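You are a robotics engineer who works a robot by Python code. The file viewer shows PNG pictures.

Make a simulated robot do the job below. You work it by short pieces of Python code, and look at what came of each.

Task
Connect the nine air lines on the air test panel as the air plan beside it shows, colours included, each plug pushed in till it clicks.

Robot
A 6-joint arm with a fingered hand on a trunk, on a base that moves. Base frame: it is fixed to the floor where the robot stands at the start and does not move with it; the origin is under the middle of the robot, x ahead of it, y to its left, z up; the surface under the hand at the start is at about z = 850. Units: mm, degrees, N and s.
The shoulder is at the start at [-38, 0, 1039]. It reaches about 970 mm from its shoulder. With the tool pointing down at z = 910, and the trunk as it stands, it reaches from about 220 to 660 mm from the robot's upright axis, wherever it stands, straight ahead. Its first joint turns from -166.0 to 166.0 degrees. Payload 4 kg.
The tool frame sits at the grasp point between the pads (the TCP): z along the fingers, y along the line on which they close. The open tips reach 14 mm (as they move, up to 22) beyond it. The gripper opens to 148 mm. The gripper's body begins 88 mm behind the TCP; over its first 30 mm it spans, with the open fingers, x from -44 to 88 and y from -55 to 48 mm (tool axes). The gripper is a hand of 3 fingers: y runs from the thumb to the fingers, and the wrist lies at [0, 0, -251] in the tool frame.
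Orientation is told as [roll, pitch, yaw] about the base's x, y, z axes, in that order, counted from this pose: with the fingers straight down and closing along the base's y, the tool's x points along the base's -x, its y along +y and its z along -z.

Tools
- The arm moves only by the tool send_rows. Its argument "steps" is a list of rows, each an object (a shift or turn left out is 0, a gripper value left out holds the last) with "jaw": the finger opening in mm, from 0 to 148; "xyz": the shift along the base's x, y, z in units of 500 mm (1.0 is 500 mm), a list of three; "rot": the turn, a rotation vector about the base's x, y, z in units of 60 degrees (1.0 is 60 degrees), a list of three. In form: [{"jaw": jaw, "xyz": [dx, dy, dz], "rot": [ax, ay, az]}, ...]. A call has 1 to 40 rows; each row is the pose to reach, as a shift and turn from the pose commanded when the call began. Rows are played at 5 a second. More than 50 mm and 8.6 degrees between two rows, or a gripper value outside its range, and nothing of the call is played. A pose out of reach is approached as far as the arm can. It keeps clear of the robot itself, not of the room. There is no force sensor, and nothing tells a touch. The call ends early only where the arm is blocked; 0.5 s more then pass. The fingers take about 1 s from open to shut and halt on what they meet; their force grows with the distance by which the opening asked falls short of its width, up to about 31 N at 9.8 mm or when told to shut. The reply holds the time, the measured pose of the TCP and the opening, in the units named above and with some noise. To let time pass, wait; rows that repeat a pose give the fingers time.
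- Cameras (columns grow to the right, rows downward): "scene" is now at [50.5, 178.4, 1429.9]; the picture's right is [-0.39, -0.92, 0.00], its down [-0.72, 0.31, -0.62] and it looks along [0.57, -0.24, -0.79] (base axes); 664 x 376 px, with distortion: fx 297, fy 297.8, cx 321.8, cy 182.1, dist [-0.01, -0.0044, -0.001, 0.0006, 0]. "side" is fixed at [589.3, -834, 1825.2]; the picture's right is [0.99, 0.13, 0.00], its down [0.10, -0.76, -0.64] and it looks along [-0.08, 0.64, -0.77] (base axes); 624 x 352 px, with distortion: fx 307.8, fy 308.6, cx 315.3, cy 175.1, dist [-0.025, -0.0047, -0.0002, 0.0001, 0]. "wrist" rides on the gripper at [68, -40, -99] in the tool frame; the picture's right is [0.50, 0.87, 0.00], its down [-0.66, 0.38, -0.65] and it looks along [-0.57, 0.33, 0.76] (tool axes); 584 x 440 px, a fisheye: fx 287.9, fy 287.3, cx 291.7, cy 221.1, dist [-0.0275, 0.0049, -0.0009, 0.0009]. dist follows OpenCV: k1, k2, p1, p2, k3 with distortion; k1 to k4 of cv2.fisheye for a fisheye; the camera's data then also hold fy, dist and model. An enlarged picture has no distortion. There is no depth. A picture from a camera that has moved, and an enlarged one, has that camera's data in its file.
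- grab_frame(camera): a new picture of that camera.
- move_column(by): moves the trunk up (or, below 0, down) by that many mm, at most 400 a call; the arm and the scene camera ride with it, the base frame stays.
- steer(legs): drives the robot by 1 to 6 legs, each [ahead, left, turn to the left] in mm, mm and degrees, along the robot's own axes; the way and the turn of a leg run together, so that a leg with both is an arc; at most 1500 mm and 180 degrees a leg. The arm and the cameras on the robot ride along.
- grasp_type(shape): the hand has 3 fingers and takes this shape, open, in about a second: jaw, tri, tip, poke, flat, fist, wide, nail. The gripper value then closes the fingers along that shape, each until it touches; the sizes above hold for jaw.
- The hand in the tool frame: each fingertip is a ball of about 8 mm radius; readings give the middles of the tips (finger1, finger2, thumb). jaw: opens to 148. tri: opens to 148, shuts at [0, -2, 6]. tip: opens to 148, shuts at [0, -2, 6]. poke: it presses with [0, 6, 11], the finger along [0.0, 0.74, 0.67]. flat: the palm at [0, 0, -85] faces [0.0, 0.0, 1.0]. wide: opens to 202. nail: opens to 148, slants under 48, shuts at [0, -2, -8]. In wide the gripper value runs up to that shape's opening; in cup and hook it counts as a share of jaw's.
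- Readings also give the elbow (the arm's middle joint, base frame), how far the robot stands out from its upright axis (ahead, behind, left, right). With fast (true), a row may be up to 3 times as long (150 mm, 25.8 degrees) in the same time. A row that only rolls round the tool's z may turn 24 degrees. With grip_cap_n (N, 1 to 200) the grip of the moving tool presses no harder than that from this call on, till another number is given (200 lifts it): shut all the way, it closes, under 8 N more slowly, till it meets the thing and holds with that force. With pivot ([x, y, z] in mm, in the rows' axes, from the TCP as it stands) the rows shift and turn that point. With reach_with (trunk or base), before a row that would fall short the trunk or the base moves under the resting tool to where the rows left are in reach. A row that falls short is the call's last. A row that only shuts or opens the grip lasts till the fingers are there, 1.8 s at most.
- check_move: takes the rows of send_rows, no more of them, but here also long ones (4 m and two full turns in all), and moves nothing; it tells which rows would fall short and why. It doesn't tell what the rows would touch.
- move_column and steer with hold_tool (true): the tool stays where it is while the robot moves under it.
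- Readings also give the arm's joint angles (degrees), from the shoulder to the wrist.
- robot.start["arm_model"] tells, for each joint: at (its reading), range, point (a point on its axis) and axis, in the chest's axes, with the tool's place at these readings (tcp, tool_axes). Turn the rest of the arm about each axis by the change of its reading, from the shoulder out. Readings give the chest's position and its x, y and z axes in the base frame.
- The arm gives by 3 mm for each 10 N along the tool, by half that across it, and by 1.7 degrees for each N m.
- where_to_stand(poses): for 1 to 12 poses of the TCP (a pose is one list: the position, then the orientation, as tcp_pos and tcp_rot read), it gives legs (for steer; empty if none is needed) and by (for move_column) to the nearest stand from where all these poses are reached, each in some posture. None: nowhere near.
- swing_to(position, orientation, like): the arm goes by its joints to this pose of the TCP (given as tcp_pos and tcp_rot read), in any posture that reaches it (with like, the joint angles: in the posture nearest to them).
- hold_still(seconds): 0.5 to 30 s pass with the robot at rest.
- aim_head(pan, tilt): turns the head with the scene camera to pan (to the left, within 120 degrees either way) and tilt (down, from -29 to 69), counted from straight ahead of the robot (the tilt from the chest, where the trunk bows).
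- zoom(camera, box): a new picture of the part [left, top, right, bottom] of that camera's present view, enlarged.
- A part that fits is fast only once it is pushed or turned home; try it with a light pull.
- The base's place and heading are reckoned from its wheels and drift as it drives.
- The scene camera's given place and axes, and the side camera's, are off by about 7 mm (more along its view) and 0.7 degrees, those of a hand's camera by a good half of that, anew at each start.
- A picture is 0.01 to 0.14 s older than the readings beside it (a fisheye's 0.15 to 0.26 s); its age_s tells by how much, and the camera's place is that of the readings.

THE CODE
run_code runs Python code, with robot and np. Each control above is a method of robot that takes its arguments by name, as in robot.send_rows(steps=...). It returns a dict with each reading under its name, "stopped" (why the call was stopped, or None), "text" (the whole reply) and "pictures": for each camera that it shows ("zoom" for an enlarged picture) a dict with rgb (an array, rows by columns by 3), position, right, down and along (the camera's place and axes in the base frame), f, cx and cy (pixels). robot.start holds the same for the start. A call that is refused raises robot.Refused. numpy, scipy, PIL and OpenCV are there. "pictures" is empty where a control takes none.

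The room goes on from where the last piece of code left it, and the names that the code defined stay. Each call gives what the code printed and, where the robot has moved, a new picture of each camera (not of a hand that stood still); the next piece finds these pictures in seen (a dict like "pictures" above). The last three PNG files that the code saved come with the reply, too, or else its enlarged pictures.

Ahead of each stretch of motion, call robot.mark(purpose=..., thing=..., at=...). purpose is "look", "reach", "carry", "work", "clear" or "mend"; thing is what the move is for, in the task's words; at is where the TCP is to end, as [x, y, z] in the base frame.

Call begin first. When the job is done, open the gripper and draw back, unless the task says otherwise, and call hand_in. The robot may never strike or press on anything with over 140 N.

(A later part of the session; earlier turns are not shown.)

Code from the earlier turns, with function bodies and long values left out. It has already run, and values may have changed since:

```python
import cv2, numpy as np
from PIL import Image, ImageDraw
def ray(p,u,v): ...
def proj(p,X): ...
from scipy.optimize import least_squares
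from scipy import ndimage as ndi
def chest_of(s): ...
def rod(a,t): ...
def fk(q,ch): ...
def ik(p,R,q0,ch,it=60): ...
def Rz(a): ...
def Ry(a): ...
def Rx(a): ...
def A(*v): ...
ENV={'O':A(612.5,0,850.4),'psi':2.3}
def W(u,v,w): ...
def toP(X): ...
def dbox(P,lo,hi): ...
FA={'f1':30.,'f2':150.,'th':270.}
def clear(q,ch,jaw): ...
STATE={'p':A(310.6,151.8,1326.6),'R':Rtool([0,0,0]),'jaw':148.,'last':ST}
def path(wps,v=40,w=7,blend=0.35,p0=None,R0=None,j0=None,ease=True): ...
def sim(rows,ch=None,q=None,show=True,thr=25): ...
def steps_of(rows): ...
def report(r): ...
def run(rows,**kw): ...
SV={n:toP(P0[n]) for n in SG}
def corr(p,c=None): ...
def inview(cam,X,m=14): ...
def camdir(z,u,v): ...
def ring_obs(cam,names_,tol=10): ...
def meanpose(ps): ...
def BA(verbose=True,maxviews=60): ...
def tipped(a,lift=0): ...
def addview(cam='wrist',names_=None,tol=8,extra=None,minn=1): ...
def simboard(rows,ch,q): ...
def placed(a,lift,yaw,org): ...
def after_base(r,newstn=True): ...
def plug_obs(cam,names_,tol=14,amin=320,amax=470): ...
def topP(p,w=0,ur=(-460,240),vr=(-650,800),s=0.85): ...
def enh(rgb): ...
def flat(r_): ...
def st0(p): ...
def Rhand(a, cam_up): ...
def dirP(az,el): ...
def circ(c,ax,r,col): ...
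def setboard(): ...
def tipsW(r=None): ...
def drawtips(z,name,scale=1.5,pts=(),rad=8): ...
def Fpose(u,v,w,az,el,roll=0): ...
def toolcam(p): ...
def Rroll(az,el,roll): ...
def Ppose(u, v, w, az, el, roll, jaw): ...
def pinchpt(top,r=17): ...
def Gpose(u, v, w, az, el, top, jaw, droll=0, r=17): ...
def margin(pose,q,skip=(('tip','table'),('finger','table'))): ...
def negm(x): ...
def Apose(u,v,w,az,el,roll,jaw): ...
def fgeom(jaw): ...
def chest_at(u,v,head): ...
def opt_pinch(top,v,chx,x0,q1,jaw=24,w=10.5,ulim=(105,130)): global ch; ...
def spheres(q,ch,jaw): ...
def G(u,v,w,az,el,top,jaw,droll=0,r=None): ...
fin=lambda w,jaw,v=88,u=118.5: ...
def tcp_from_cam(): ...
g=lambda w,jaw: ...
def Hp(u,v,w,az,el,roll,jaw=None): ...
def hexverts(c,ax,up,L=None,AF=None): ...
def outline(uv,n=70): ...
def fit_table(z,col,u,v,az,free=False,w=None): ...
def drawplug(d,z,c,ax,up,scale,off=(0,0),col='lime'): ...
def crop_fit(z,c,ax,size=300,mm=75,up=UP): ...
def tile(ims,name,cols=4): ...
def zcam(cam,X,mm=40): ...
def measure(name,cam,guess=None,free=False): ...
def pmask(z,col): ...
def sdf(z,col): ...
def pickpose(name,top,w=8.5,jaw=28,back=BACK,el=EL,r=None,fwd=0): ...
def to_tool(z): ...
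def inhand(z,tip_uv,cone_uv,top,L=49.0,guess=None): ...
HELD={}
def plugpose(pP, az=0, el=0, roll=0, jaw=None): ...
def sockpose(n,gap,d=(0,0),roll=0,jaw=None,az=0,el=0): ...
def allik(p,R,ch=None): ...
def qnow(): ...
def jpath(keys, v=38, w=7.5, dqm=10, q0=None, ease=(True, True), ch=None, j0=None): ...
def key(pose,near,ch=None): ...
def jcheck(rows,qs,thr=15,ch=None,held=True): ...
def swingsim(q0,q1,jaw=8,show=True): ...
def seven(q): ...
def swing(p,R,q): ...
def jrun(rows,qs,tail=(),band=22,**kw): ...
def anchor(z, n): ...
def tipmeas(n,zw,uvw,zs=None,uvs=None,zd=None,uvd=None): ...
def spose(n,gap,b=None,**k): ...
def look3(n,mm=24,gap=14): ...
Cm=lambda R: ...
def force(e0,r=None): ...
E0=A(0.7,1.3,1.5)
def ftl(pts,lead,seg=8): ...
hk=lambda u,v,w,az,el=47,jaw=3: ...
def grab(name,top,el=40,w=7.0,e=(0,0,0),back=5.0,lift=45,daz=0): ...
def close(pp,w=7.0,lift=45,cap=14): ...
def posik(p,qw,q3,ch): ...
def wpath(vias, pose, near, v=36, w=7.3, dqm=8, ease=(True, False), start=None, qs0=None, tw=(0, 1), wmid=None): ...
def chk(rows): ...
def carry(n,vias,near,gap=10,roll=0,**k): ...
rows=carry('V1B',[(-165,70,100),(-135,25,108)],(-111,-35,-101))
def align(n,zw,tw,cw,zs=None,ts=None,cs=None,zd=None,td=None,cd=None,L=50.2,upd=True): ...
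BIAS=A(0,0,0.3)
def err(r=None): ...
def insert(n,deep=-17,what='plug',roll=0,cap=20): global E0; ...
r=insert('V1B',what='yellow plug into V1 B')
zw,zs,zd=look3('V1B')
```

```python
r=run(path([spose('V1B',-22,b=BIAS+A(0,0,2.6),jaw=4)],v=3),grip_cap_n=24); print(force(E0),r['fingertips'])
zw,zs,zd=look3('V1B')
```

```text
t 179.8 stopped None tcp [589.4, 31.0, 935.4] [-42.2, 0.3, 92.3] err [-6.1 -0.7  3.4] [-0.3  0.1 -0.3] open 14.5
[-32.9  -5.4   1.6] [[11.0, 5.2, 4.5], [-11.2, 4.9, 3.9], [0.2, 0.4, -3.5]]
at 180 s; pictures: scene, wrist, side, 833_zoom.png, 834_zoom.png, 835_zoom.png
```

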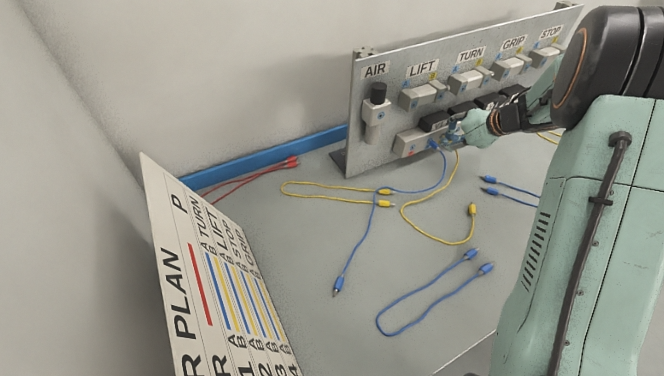

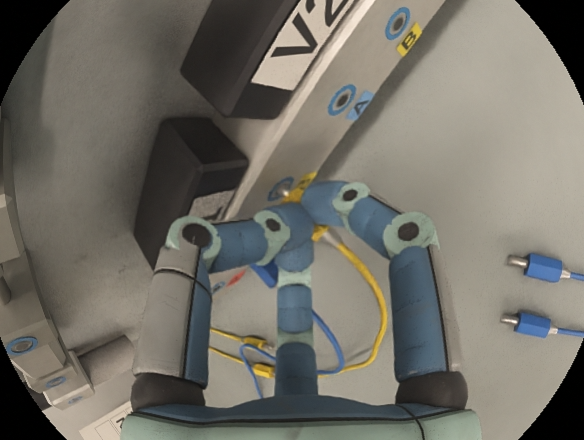

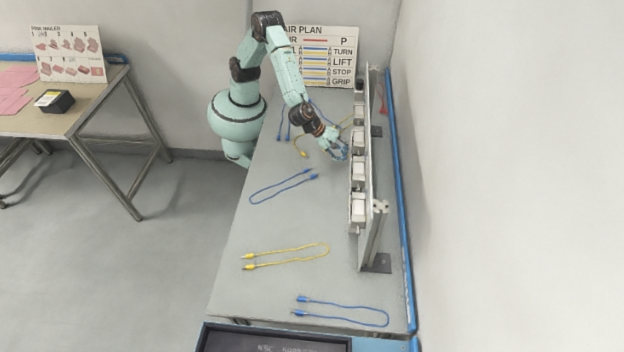

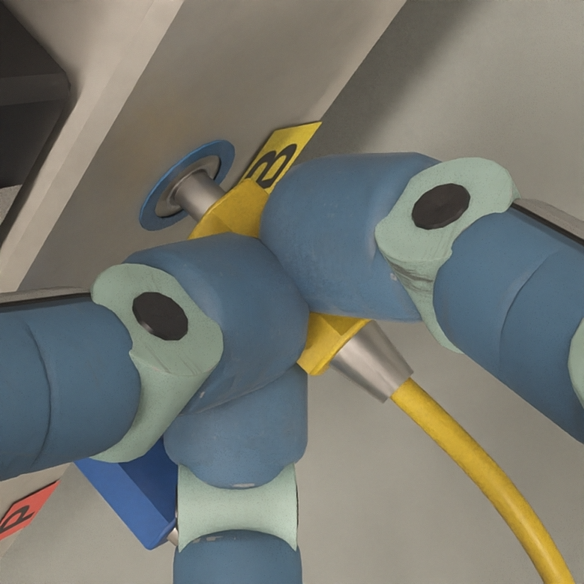

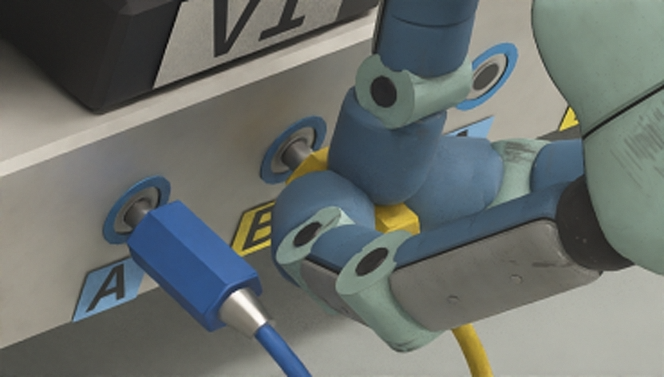

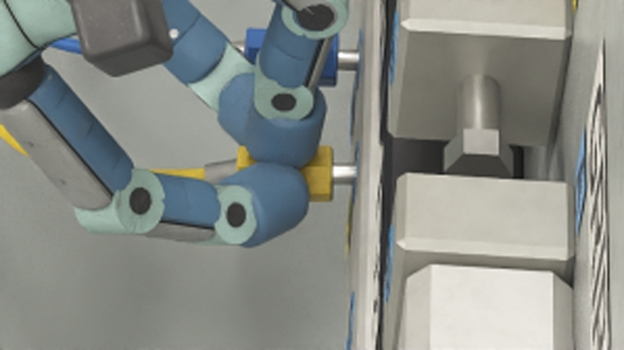

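```python
def profile(z,n,dv=0,dw=0,us=np.arange(-14,4,0.1)):
    P=np.array([W(*(SV[n]+A(u,dv,dw))) for u in us]); uv=proj(z,P)
    return us,np.stack([ndi.map_coordinates(z['rgb'][...,k].astype(float),[uv[:,1],uv[:,0]],order=1) for k in range(3)],1)
def depth(n,col,N=3,offs=((-4.5,-3),(4.5,3))):
    out=[]
    for i in range(N):
        z=zcam('side',W(*(SV[n]-A(8,0,0))),45); e=[]
        for dv,dw in offs:
            us,c=profile(z,n,dv,dw); ch={'b':c[:,2]-c[:,0],'y':c[:,0]-c[:,2],'r':c[:,0]-c[:,1]}[col]; g=np.gradient(ndi.gaussian_filter1d(ch,3)); m=us<-1.5
            e.append(us[m][np.argmin(g[m])])
        us,c=profile(z,n); g=np.gradient(ndi.gaussian_filter1d(c.sum(1),2)); m=(us>-3); e.append(us[m][np.argmin(g[m])]); out.append(e)
    print(n,'hex front / stem end u',np.mean(out,0).round(2)); return z
z=depth('V1A','b'); z=depth('V1B','y')
for n in['V1A','V1B']: print(proj(z,W(*SV[n])))
im=Image.fromarray(z['rgb']).crop((260,0,420,230)).resize((800,1150),Image.BICUBIC); im.save('a.png')
```

```text
V1A hex front / stem end u [-6.3 -6.4 -0.7]
V1B hex front / stem end u [-6.8 -7.3 -0.7]
[[345.5  61.3]]
[[342.4 174.6]]
at 180 s; pictures: a.png
```

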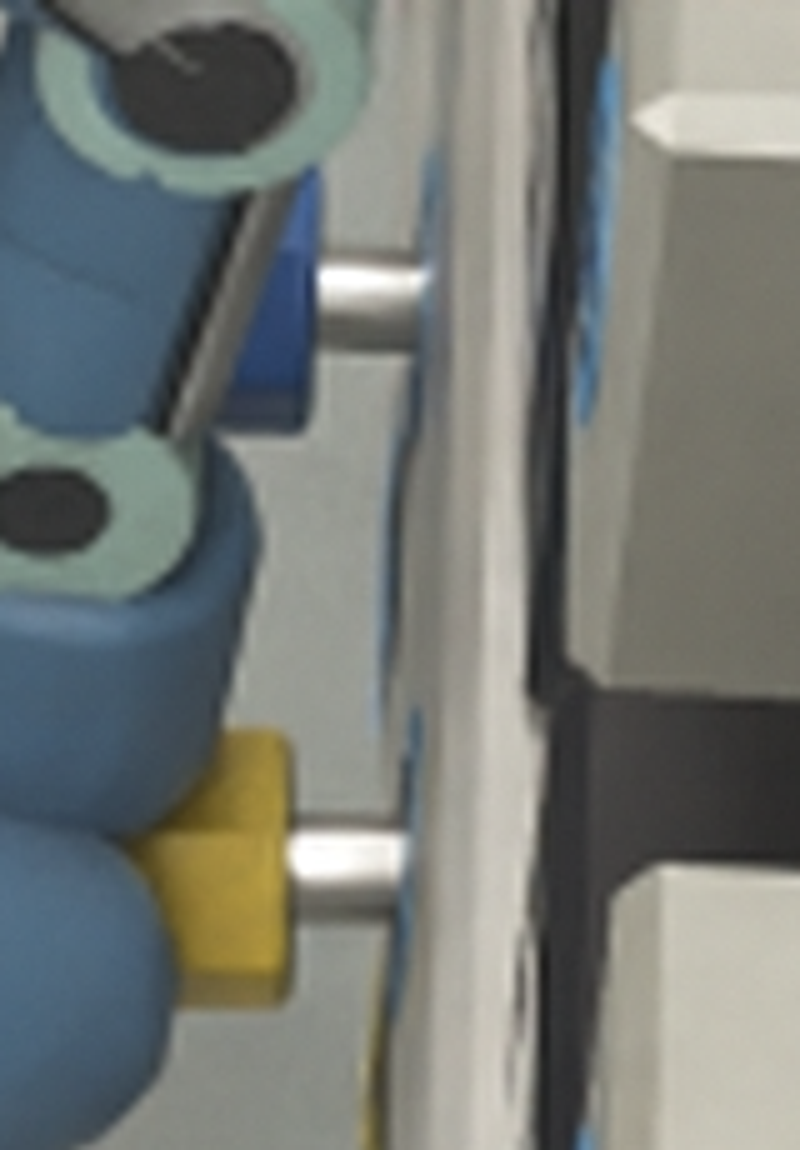

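```python
robot.mark(purpose='work',thing='light pull on the yellow plug in V1 B',at=spose('V1B',-3)[0].tolist())
r=run(path([spose('V1B',-13,jaw=8),spose('V1B',-3,jaw=8)],v=4),grip_cap_n=10); print(force(E0),r['fingertips'])
zw,zs,zd=look3('V1B'); z=depth('V1B','y',N=1)
```

```text
t 181.4 stopped None tcp [577.9, 30.3, 935.7] [-42.5, 0.2, 92.6] err [ 1.4 -0.5  1.1] [-0.1 -0.2 -0. ] open 13.6
[ 1.8 -6.4  2.9] [[12.3, 2.6, 4.1], [-10.9, 2.8, 3.4], [-0.3, -3.5, 1.1]]
V1B hex front / stem end u [-11.9 -12.1  -2.7]
at 181 s; pictures: scene, wrist, side, 848_zoom.png, 849_zoom.png, 850_zoom.png
```

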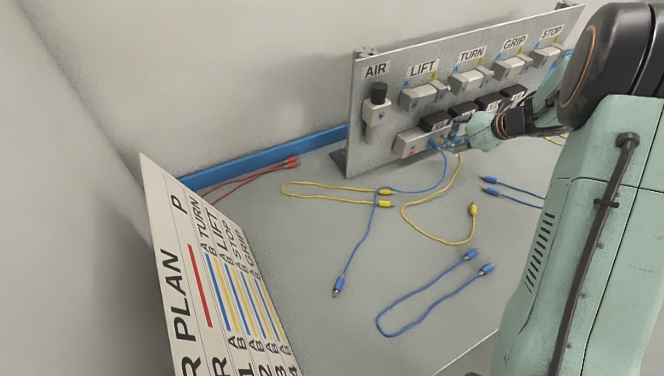

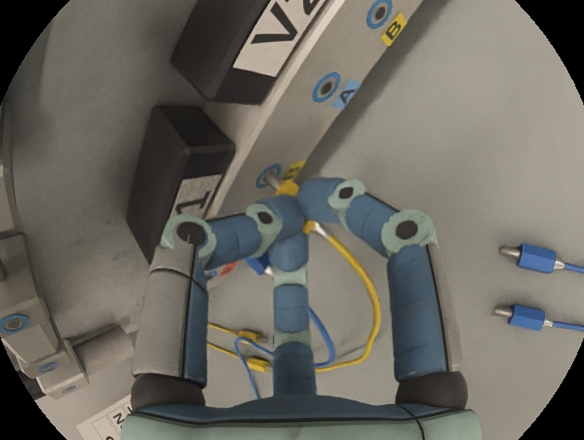

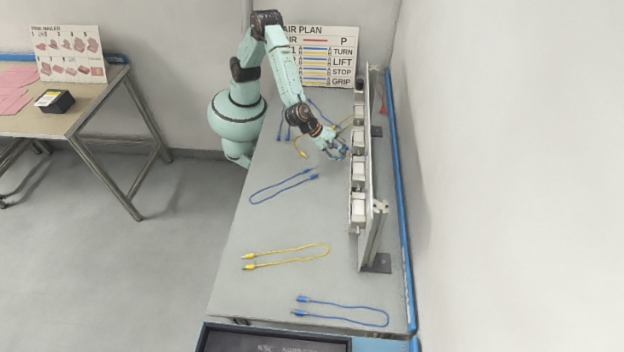

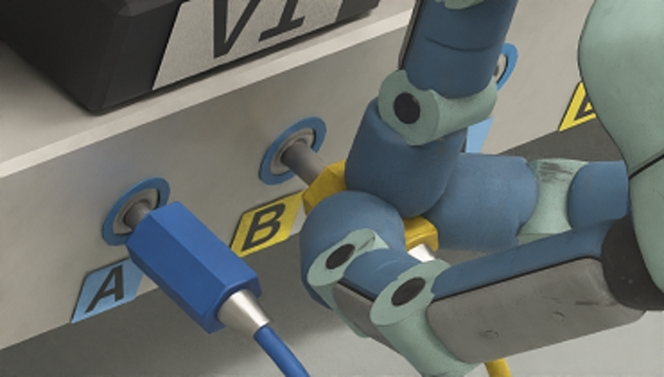

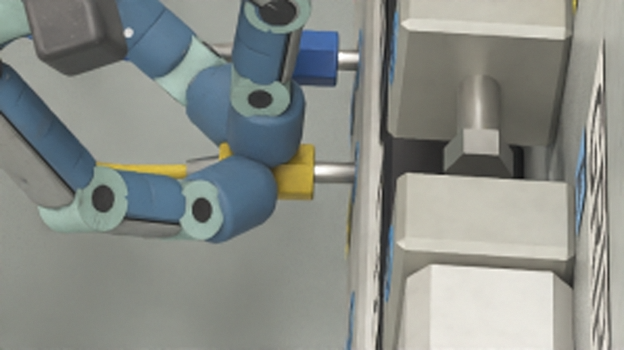

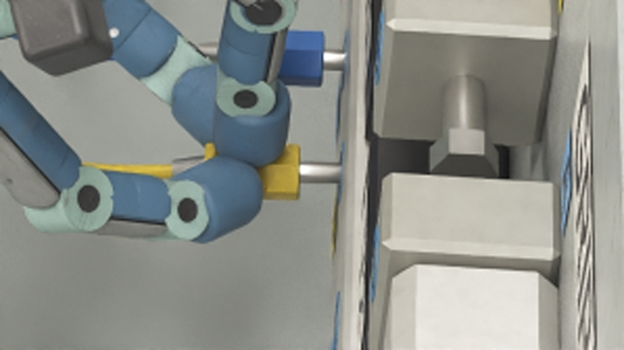

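```python
def axisimg(z,n,name=None,scale=1.5,us=(0,-6,-12,-20,-30,-40,-50,-60)):
    za=anchor(z,n) if z['cam']!='side' else z
    im=Image.fromarray(z['rgb']).resize((int(z['rgb'].shape[1]*scale),int(z['rgb'].shape[0]*scale)),Image.LANCZOS); d=ImageDraw.Draw(im)
    for u in us:
        a,b=(proj(za,W(*(SV[n]+A(u,0,0))))[0]+0.5)*scale; d.ellipse([a-2,b-2,a+2,b+2],fill='red')
    if name: im.save(name)
    return im
axisimg(zw,'V1B','a.png'); axisimg(zs,'V1B','b.png'); axisimg(zd,'V1B','c.png')
```

```text
no ring
no ring
at 181 s; pictures: a.png, b.png, c.png
```

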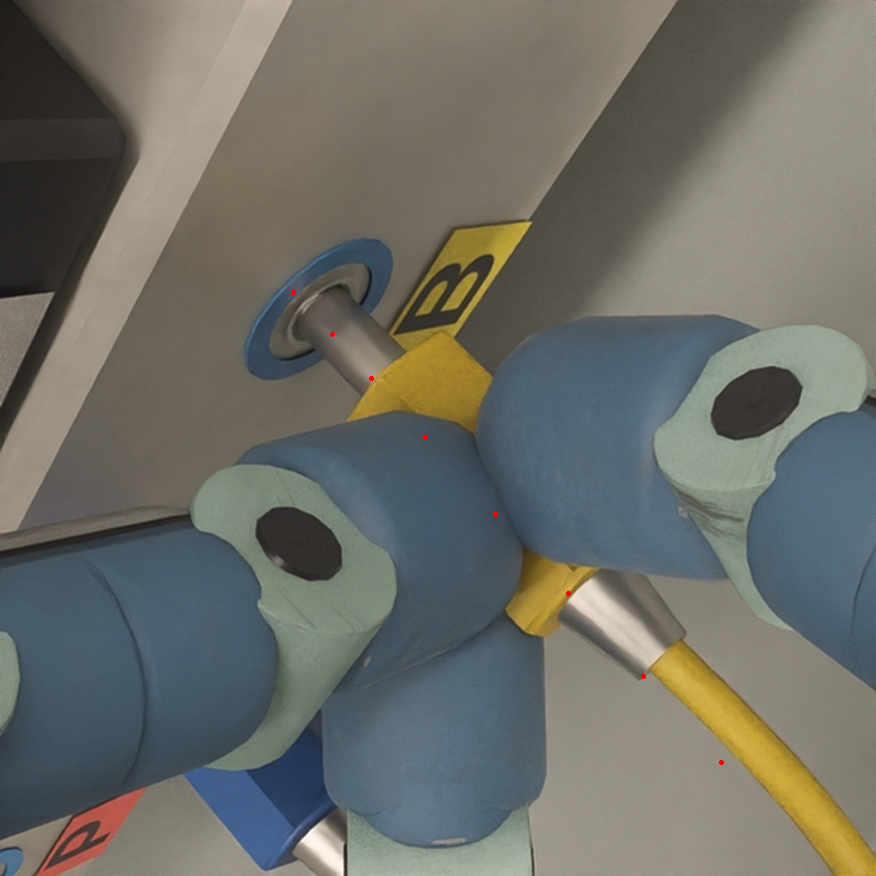

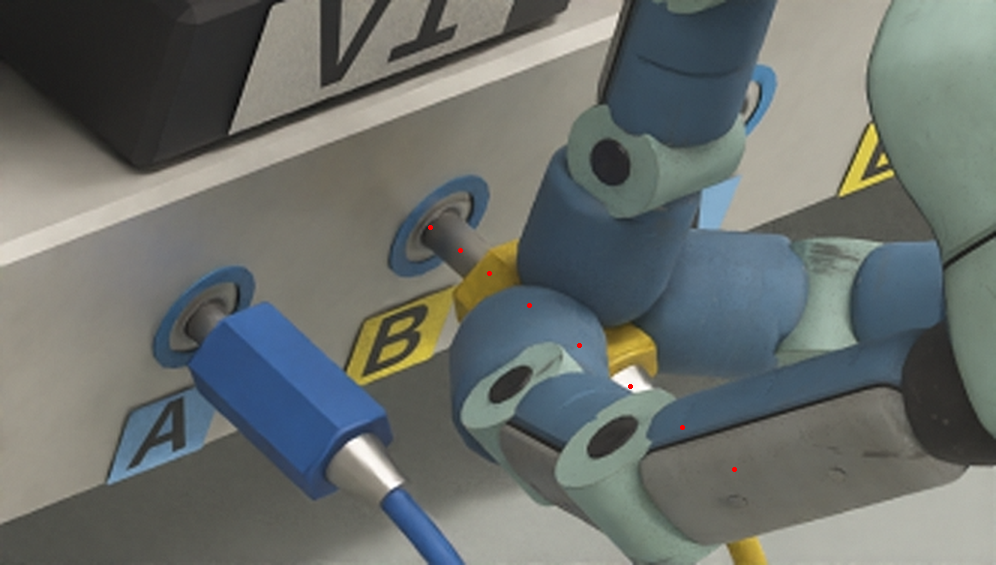

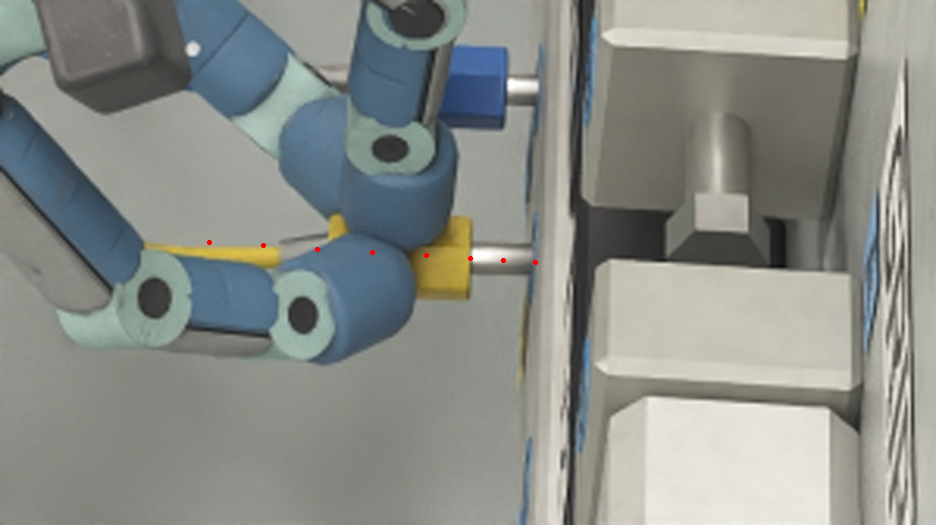

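```python
robot.mark(purpose='work',thing='yellow plug into V1 B',at=spose('V1B',-9)[0].tolist())
kw=dict(az=-2,el=2)
r=run(path([spose('V1B',-11,b=BIAS+A(0,-0.3,0.5),jaw=8,**kw)],v=3.5),grip_cap_n=14); print(force(E0),r['fingertips']); z=depth('V1B','y',N=1)
r=run(path([spose('V1B',-23,b=BIAS+A(0,-0.3,2.8),jaw=0,**kw)],v=3.5),grip_cap_n=40); print(force(E0),r['fingertips'])
z=depth('V1B','y',N=2); zw,zs,zd=look3('V1B')
```

```text
t 182.5 stopped None tcp [585.2, 31.5, 937.0] [-40.5, 0.1, 90.7] err [ 0.4 -1.3  1.6] [-0.  -0.2  0.1] open 12.2
[ -2.8 -11.4   3.7] [[10.7, 3.5, 4.1], [-11.3, 3.7, 3.6], [0.4, -2.5, 0.2]]
V1B hex front / stem end u [-7.8 -7.4 -0.6]
t 183.8 stopped None tcp [590.9, 32.4, 936.3] [-40.1, 0.1, 90.4] err [-5.9 -0.9  3.2] [-0.   0.2 -0.2] open 13.1
[-33.2  -7.6   0.9] [[10.6, 4.5, 3.9], [-10.6, 5.1, 3.8], [-0.5, 1.2, -3.6]]
V1B hex front / stem end u [-7.  -7.2 -0.8]
at 184 s; pictures: scene, wrist, side, 860_zoom.png, 861_zoom.png, 862_zoom.png
```

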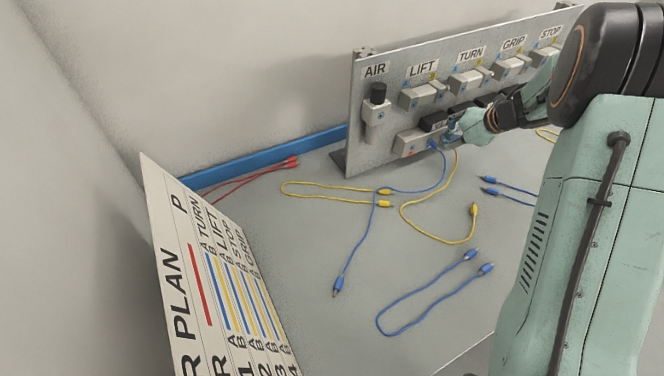

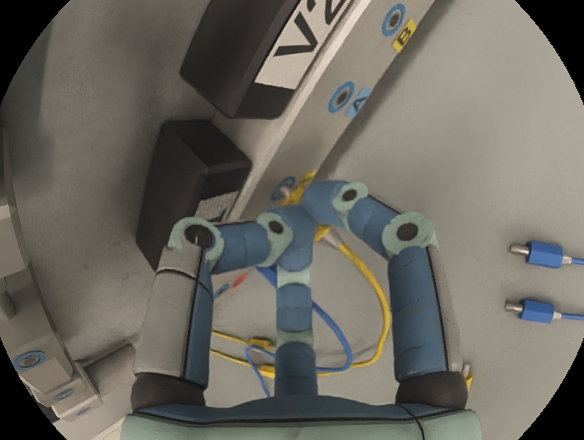

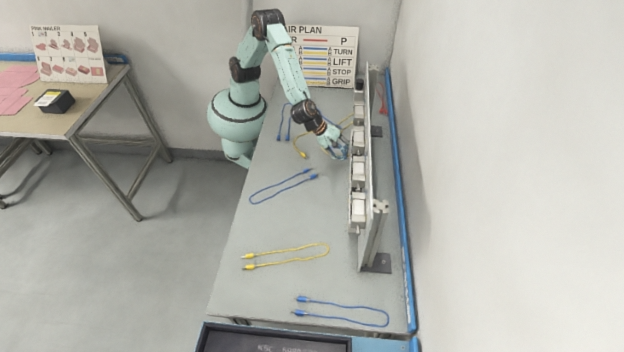

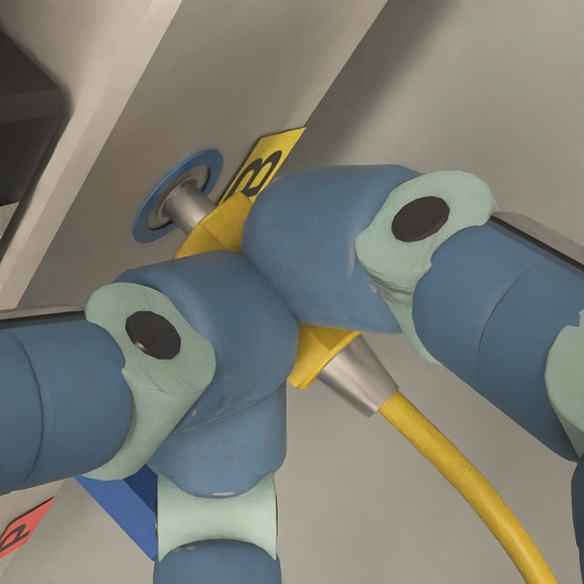

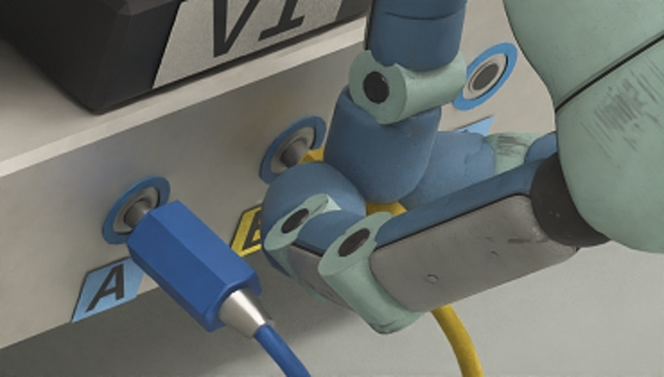

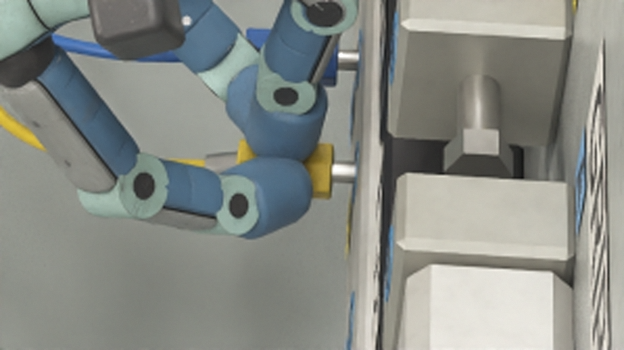

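```python
import os,glob
print(os.getcwd(),len(os.listdir('.')),sorted(os.listdir('.'))[:10])
fs=glob.glob('/**/685_zoom.png',recursive=False)+glob.glob('**/685_zoom.png',recursive=True)+glob.glob('../*/685_zoom.png'); print(fs)
print([k for k in zd.keys()])
```

```text
/workdir/runs/start0 12 ['.link', '.mark', '.new', '.shown', 'a.png', 'b.png', 'c.png', 'm.png', 'm2.png', 'now.json']
['pics/685_zoom.png']
['position', 'right', 'down', 'along', 'f', 'cx', 'cy', 'age_s', 'rgb', 'cam']
at 184 s; pictures: none, as the robot has not moved
```

```python
def edges(im,rows,x0=315,x1=375):
    a=im[rows[0]:rows[1],x0:x1].astype(float).mean(0).sum(1); g=np.gradient(a)
    def sub(i): return i+0.5*(g[i-1]-g[i+1])/(g[i-1]-2*g[i]+g[i+1])
    i=np.argmax(g[2:35])+2; j=np.argmin(g[36:50])+36; return round(x0+sub(i),2),round(x0+sub(j),2)
for f,lab in[('685','20N'),('694','42N'),('702','pull'),('710','pull21'),('719','free'),('735','45N'),('743','64N')]:
    im=np.array(Image.open(f'pics/{f}_zoom.png').convert('RGB')); y=int(np.argmax(im[160:195,343:352].astype(float).sum((1,2))))+160; print(lab,y,edges(im,(y-1,y+3)))
for f,lab in[('827','Y 24N'),('835','Y 33N'),('862','Y 33N b')]:
    im=np.array(Image.open(f'pics/{f}_zoom.png').convert('RGB')); y=int(np.argmax(im[160:195,340:350].astype(float).sum((1,2))))+160; yb=int(np.argmax(im[45:75,343:352].astype(float).sum((1,2))))+45; print(lab,y,edges(im,(y-1,y+3)),'blue',edges(im,(yb-1,yb+3)))
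```

```text
20N 175 (np.float64(337.2), np.float64(357.3))
42N 175 (np.float64(338.2), np.float64(357.41))
pull 175 (np.float64(338.28), np.float64(357.27))
pull21 171 (np.float64(336.87), np.float64(357.22))
free 174 (np.float64(336.96), np.float64(357.33))
45N 172 (np.float64(336.38), np.float64(357.65))
64N 174 (np.float64(336.44), np.float64(357.56))
Y 24N 168 (np.float64(331.33), np.float64(355.6)) blue (np.float64(337.66), np.float64(358.5))
Y 33N 168 (np.float64(332.88), np.float64(355.97)) blue (np.float64(337.67), np.float64(358.51))
Y 33N b 169 (np.float64(331.59), np.float64(355.27)) blue (np.float64(337.66), np.float64(358.48))
at 184 s; pictures: none, as the robot has not moved
```

```python
print([ (toP(t)-SV['V1B']).round(1) for t in tipsW()])
def shp(n,du=0,jaw=4,el=46,d=(0,0),top='th',az=0):
    R=Rroll(az,el,{'th':60,'f1':-60}[top]); a=np.radians(FA[top]); m=A(-4.8*np.cos(a),-4.8*np.sin(a),4.2)
    return (W(*(SV[n]+A(-41+du,d[0],1.5+d[1])))-R@m,R,jaw)
p,R,_=spose('V1B',-15,b=BIAS+A(0,0,1.0),**kw)
rows=[(0.5*(p+STATE['p']),R,6.),(p,R,10.),(p,R,17.),(p,R,22.)]
rows+=path([shp('V1B',-2.5,22,d=(0,1.5)),shp('V1B',-1,12),shp('V1B',-0.5,4)],v=6,p0=p,R0=R,j0=22,ease=False)
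sim(rows); print([(toP(p)-SV['V1B']).round(1).tolist()+[round(j)] for p,R,j in rows])
r=run(rows,grip_cap_n=12); print(force(E0),r['fingertips'],[ (toP(t)-SV['V1B']).round(1) for t in tipsW()])
z=depth('V1B','y',N=1); zw,zs,zd=look3('V1B')
```

```text
[array([-21.2, -10.5,   5.6]), array([-20.9,  10.7,   5.3]), array([-23.1,   0.7,  13.5])]
9 rows; ik err 0.0 max dq 3 limit margin 47 min|q5| 40 q [  53.5   27.9  100.1 -104.7  -44.  -111.1] [(-5, 'tip-manif', 3), (-1, 'finger-valves', 3), (-1, 'tip-valves', 3), (5, 'finger-manif', 0)]
[[-17.9, 0.6, 9.2, 6], [-21.9, 0.4, 10.1, 10], [-21.9, 0.4, 10.1, 17], [-21.9, 0.4, 10.1, 22], [-26.8, 0.3, 9.9, 22], [-31.7, 0.2, 9.7, 22], [-36.6, 0.1, 9.6, 22], [-41.5, 0.0, 9.4, 22], [-41.0, 0.0, 7.9, 4]]
t 186.2 stopped None tcp [570.0, 32.1, 934.7] [-44.0, -0.2, 92.4] err [0.2 0.7 2. ] [ 0.2  0.  -0.3] open 5.8
[-2.2  2.2  5.6] [[9.8, 6.2, 7.0], [-9.2, 6.1, 5.7], [-0.3, -11.2, 5.6]] [array([-40.4,  -9. ,   0.5]), array([-41.1,  10. ,   1.6]), array([-28.8,   1. ,  13.6])]
V1B hex front / stem end u [-7.2 -7.1 -2. ]
at 186 s; pictures: scene, wrist, side, 869_zoom.png, 870_zoom.png, 871_zoom.png
```

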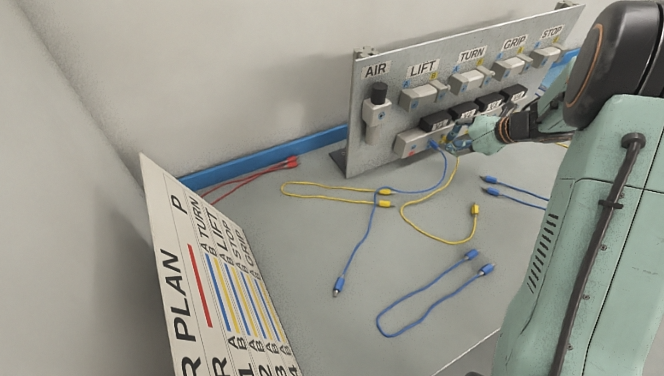

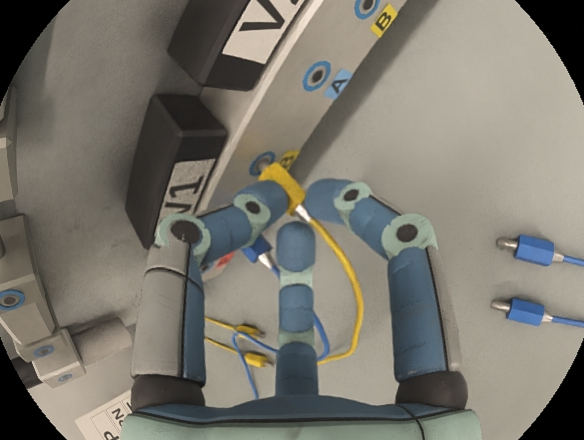

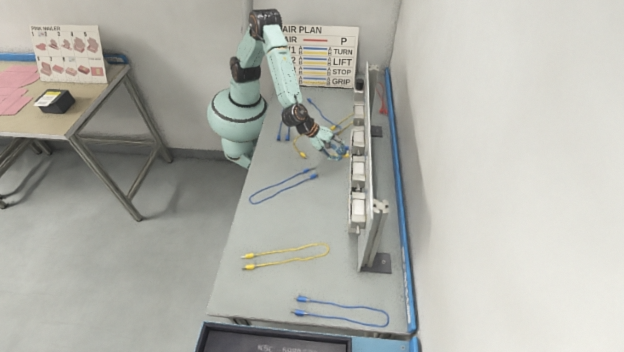

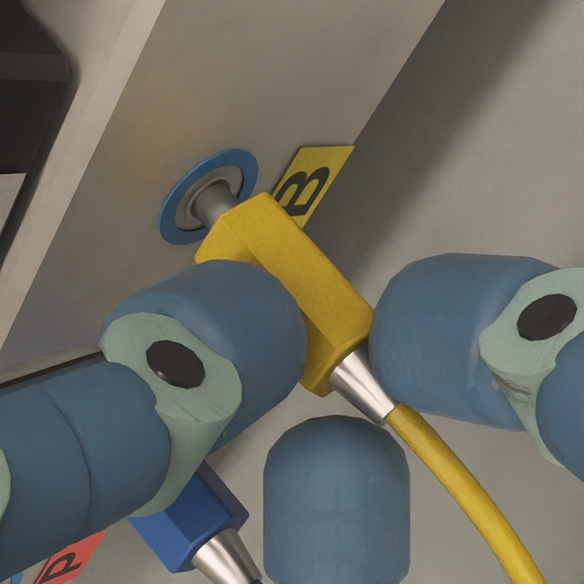

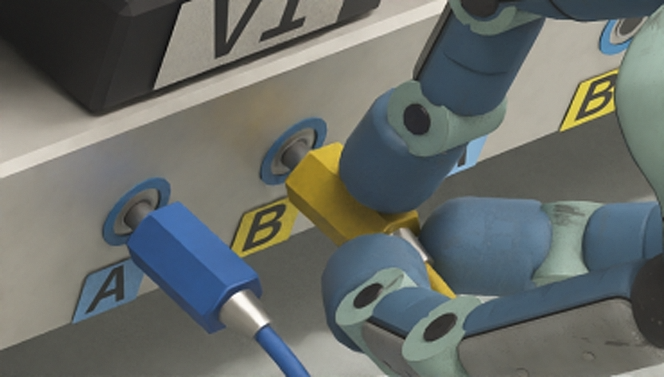

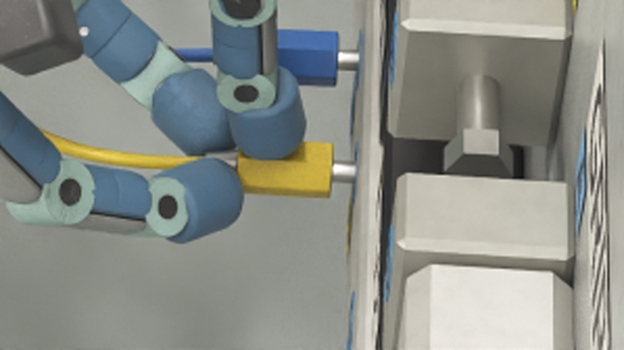

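```python
rows=[shp('V1B',0,0)]+path([shp('V1B',18,0,d=(0,-2.5))],v=4,p0=shp('V1B',0,0)[0],j0=0)
r=run(rows,grip_cap_n=30); print(force(E0),r['fingertips'],[ (toP(t)-SV['V1B']).round(1) for t in tipsW()])
z=depth('V1B','y',N=2); zw,zs,zd=look3('V1B')
```

```text
t 187.9 stopped None tcp [576.1, 30.8, 934.7] [-43.6, -0.1, 92.4] err [-12.2  -1.4   4.5] [ 0.1  0.4 -0.3] open 6.7
[-61.1  -8.3  -2.8] [[8.6, 8.7, 5.0], [-9.6, 9.3, 4.7], [0.0, -3.3, 2.9]] [array([-37.6,  -9.4,   0.3]), array([-38.1,   8.8,   0.1]), array([-30.3,  -0.9,  10.1])]
V1B hex front / stem end u [-6.8 -7.2 -0.6]
at 188 s; pictures: scene, wrist, side, 879_zoom.png, 880_zoom.png, 881_zoom.png
```

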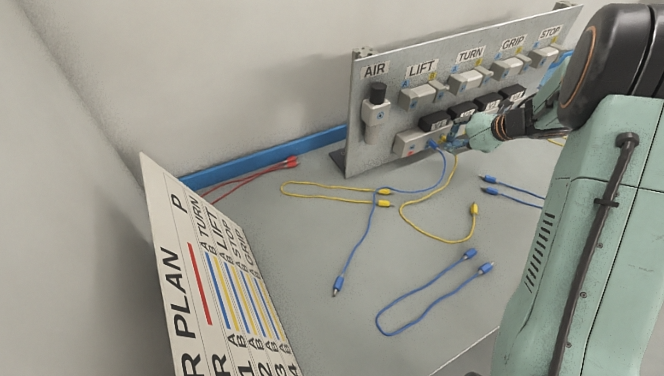

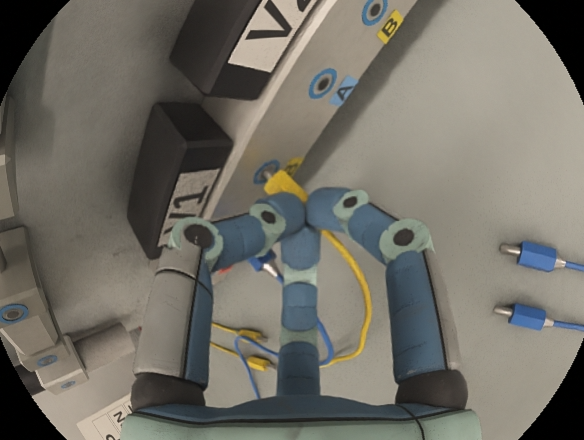

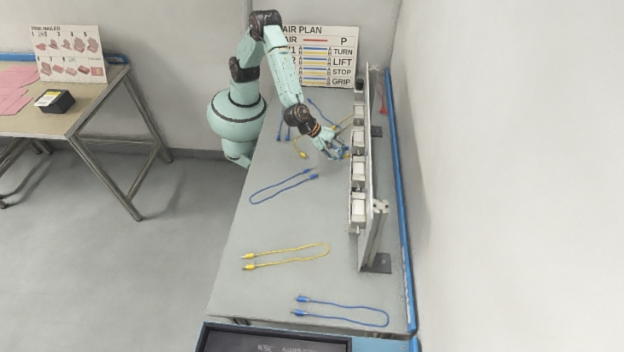

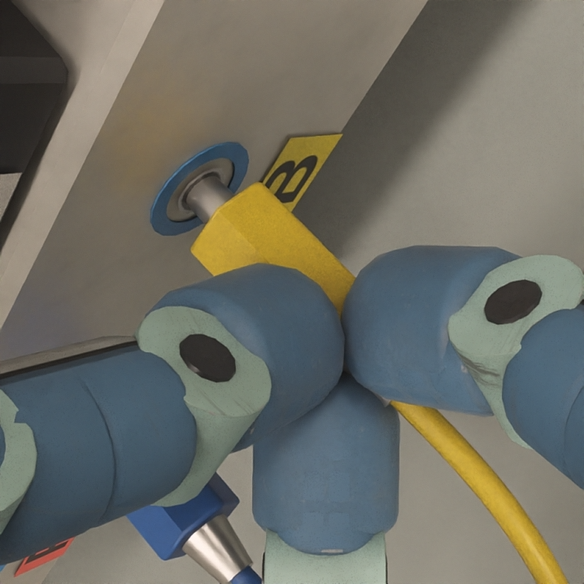

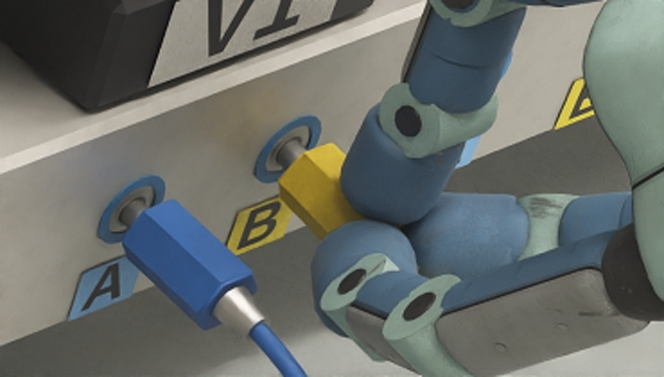

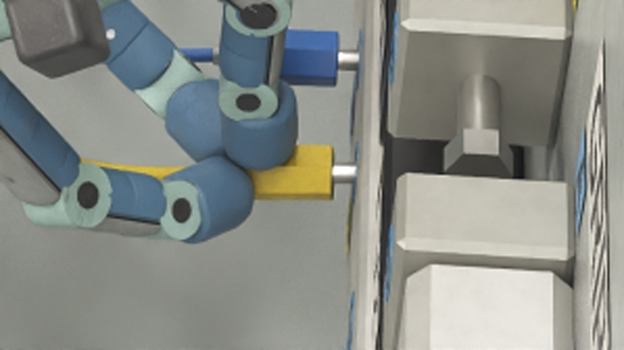

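```python
robot.mark(purpose='work',thing='light pull on the yellow plug in V1 B',at=shp('V1B',-4)[0].tolist())
r=run(path([shp('V1B',4,0,d=(0,-0.7)),shp('V1B',-3.5,0)],v=5),grip_cap_n=16); print(force(E0),r['fingertips'],[ (toP(t)-SV['V1B']).round(1) for t in tipsW()])
z=depth('V1B','y',N=2); zw,zs,zd=look3('V1B')
```

```text
t 189.6 stopped None tcp [567.9, 33.4, 934.0] [-44.0, -0.2, 92.5] err [1.1 2.2 1.3] [ 0.2  0.  -0.2] open 4.0
[ 1.5 11.5  3.8] [[7.1, 2.6, 4.6], [-7.5, 2.4, 5.0], [-0.2, -8.1, 4.1]] [array([-41.5,  -5. ,   4.1]), array([-41. ,   9.6,   4. ]), array([-34.1,   2.3,  11.9])]
V1B hex front / stem end u [-7.1 -7.2 -0.8]
at 190 s; pictures: scene, wrist, side, 889_zoom.png, 890_zoom.png, 891_zoom.png
```

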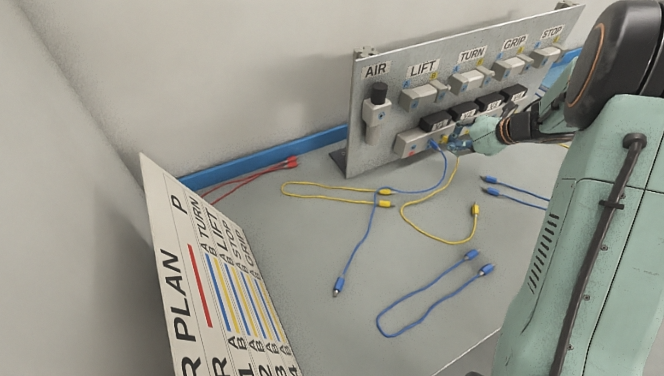

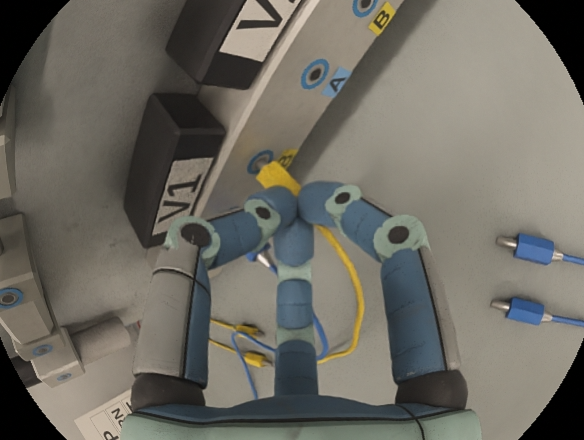

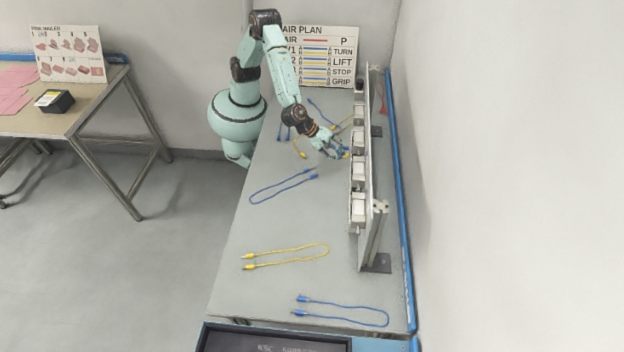

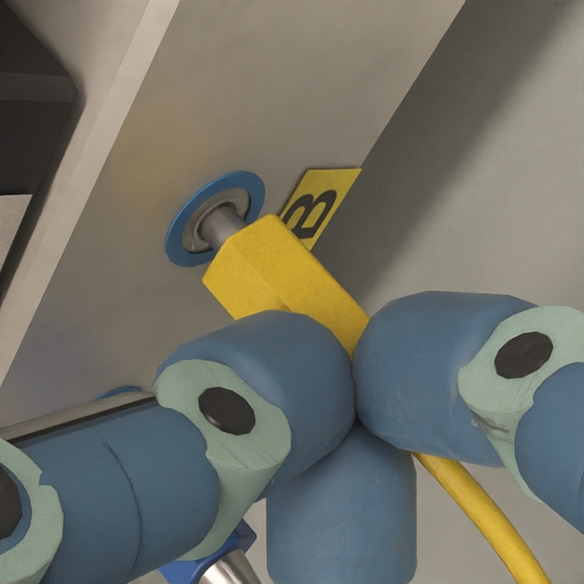

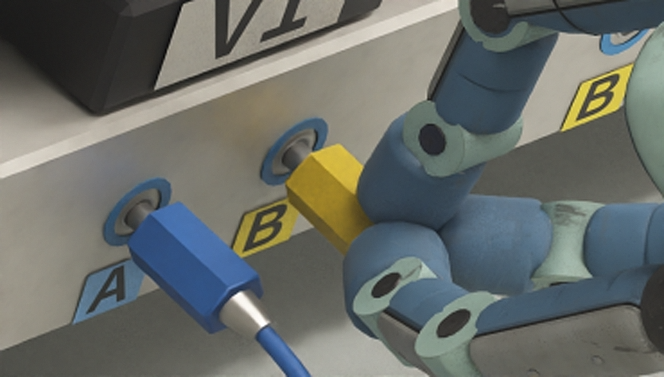

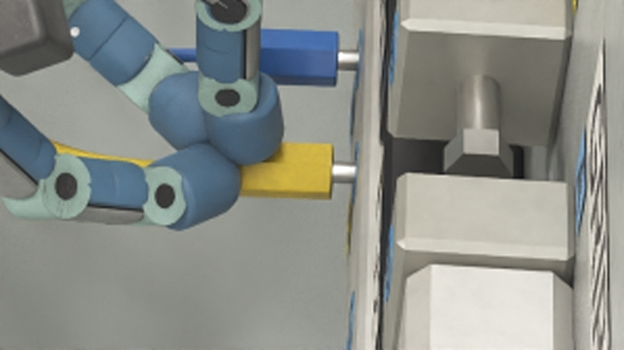

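```python
rows=[shp('V1B',-3.5,12),shp('V1B',-2,21,d=(0,0.5))]+path([shp('V1B',14,21,d=(0,1.0))],v=6,p0=shp('V1B',-2,21,d=(0,.5))[0],j0=21,ease=False)+[shp('V1B',14,j,d=(0,1.0)) for j in(15,8)]
r=run(rows,grip_cap_n=10); print(force(E0),r['fingertips'],[ (toP(t)-SV['V1B']).round(1) for t in tipsW()]); z=depth('V1B','y',N=1)
r=run(path([shp('V1B',5,8,d=(0,1.5))],v=3.5)); print(force(E0),r['fingertips'],[ (toP(t)-SV['V1B']).round(1) for t in tipsW()])
z=depth('V1B','y',N=2); zw,zs,zd=look3('V1B')
```

```text
t 196.9 stopped None tcp [584.1, 33.6, 936.1] [-44.0, -0.1, 92.5] err [-0.2  1.6  2.4] [ 0.1  0.  -0.2] open 17.9
[-3.3  7.9  7. ] [[12.4, 4.4, 2.7], [-10.0, 2.9, 2.7], [-0.3, -8.3, 1.1]] [array([-27.9, -10.8,   6.3]), array([-26.8,  11.6,   7.4]), array([-19.8,   1.8,  16.3])]
V1B hex front / stem end u [-7.3 -6.8 -0.8]
t 198.1 stopped None tcp [577.0, 33.3, 935.2] [-44.0, -0.2, 92.5] err [1.7 1.7 1. ] [ 0.2  0.  -0.2] open 17.6
[3.9 8.1 3.3] [[12.2, 3.2, 2.0], [-10.7, 1.6, 3.1], [-0.3, -8.3, 1.1]] [array([-34.6, -10.6,   6.7]), array([-32.6,  12.3,   7.1]), array([-26.9,   1.9,  15.4])]
V1B hex front / stem end u [-13.  -12.4  -1.8]
at 198 s; pictures: scene, wrist, side, 901_zoom.png, 902_zoom.png, 903_zoom.png
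```

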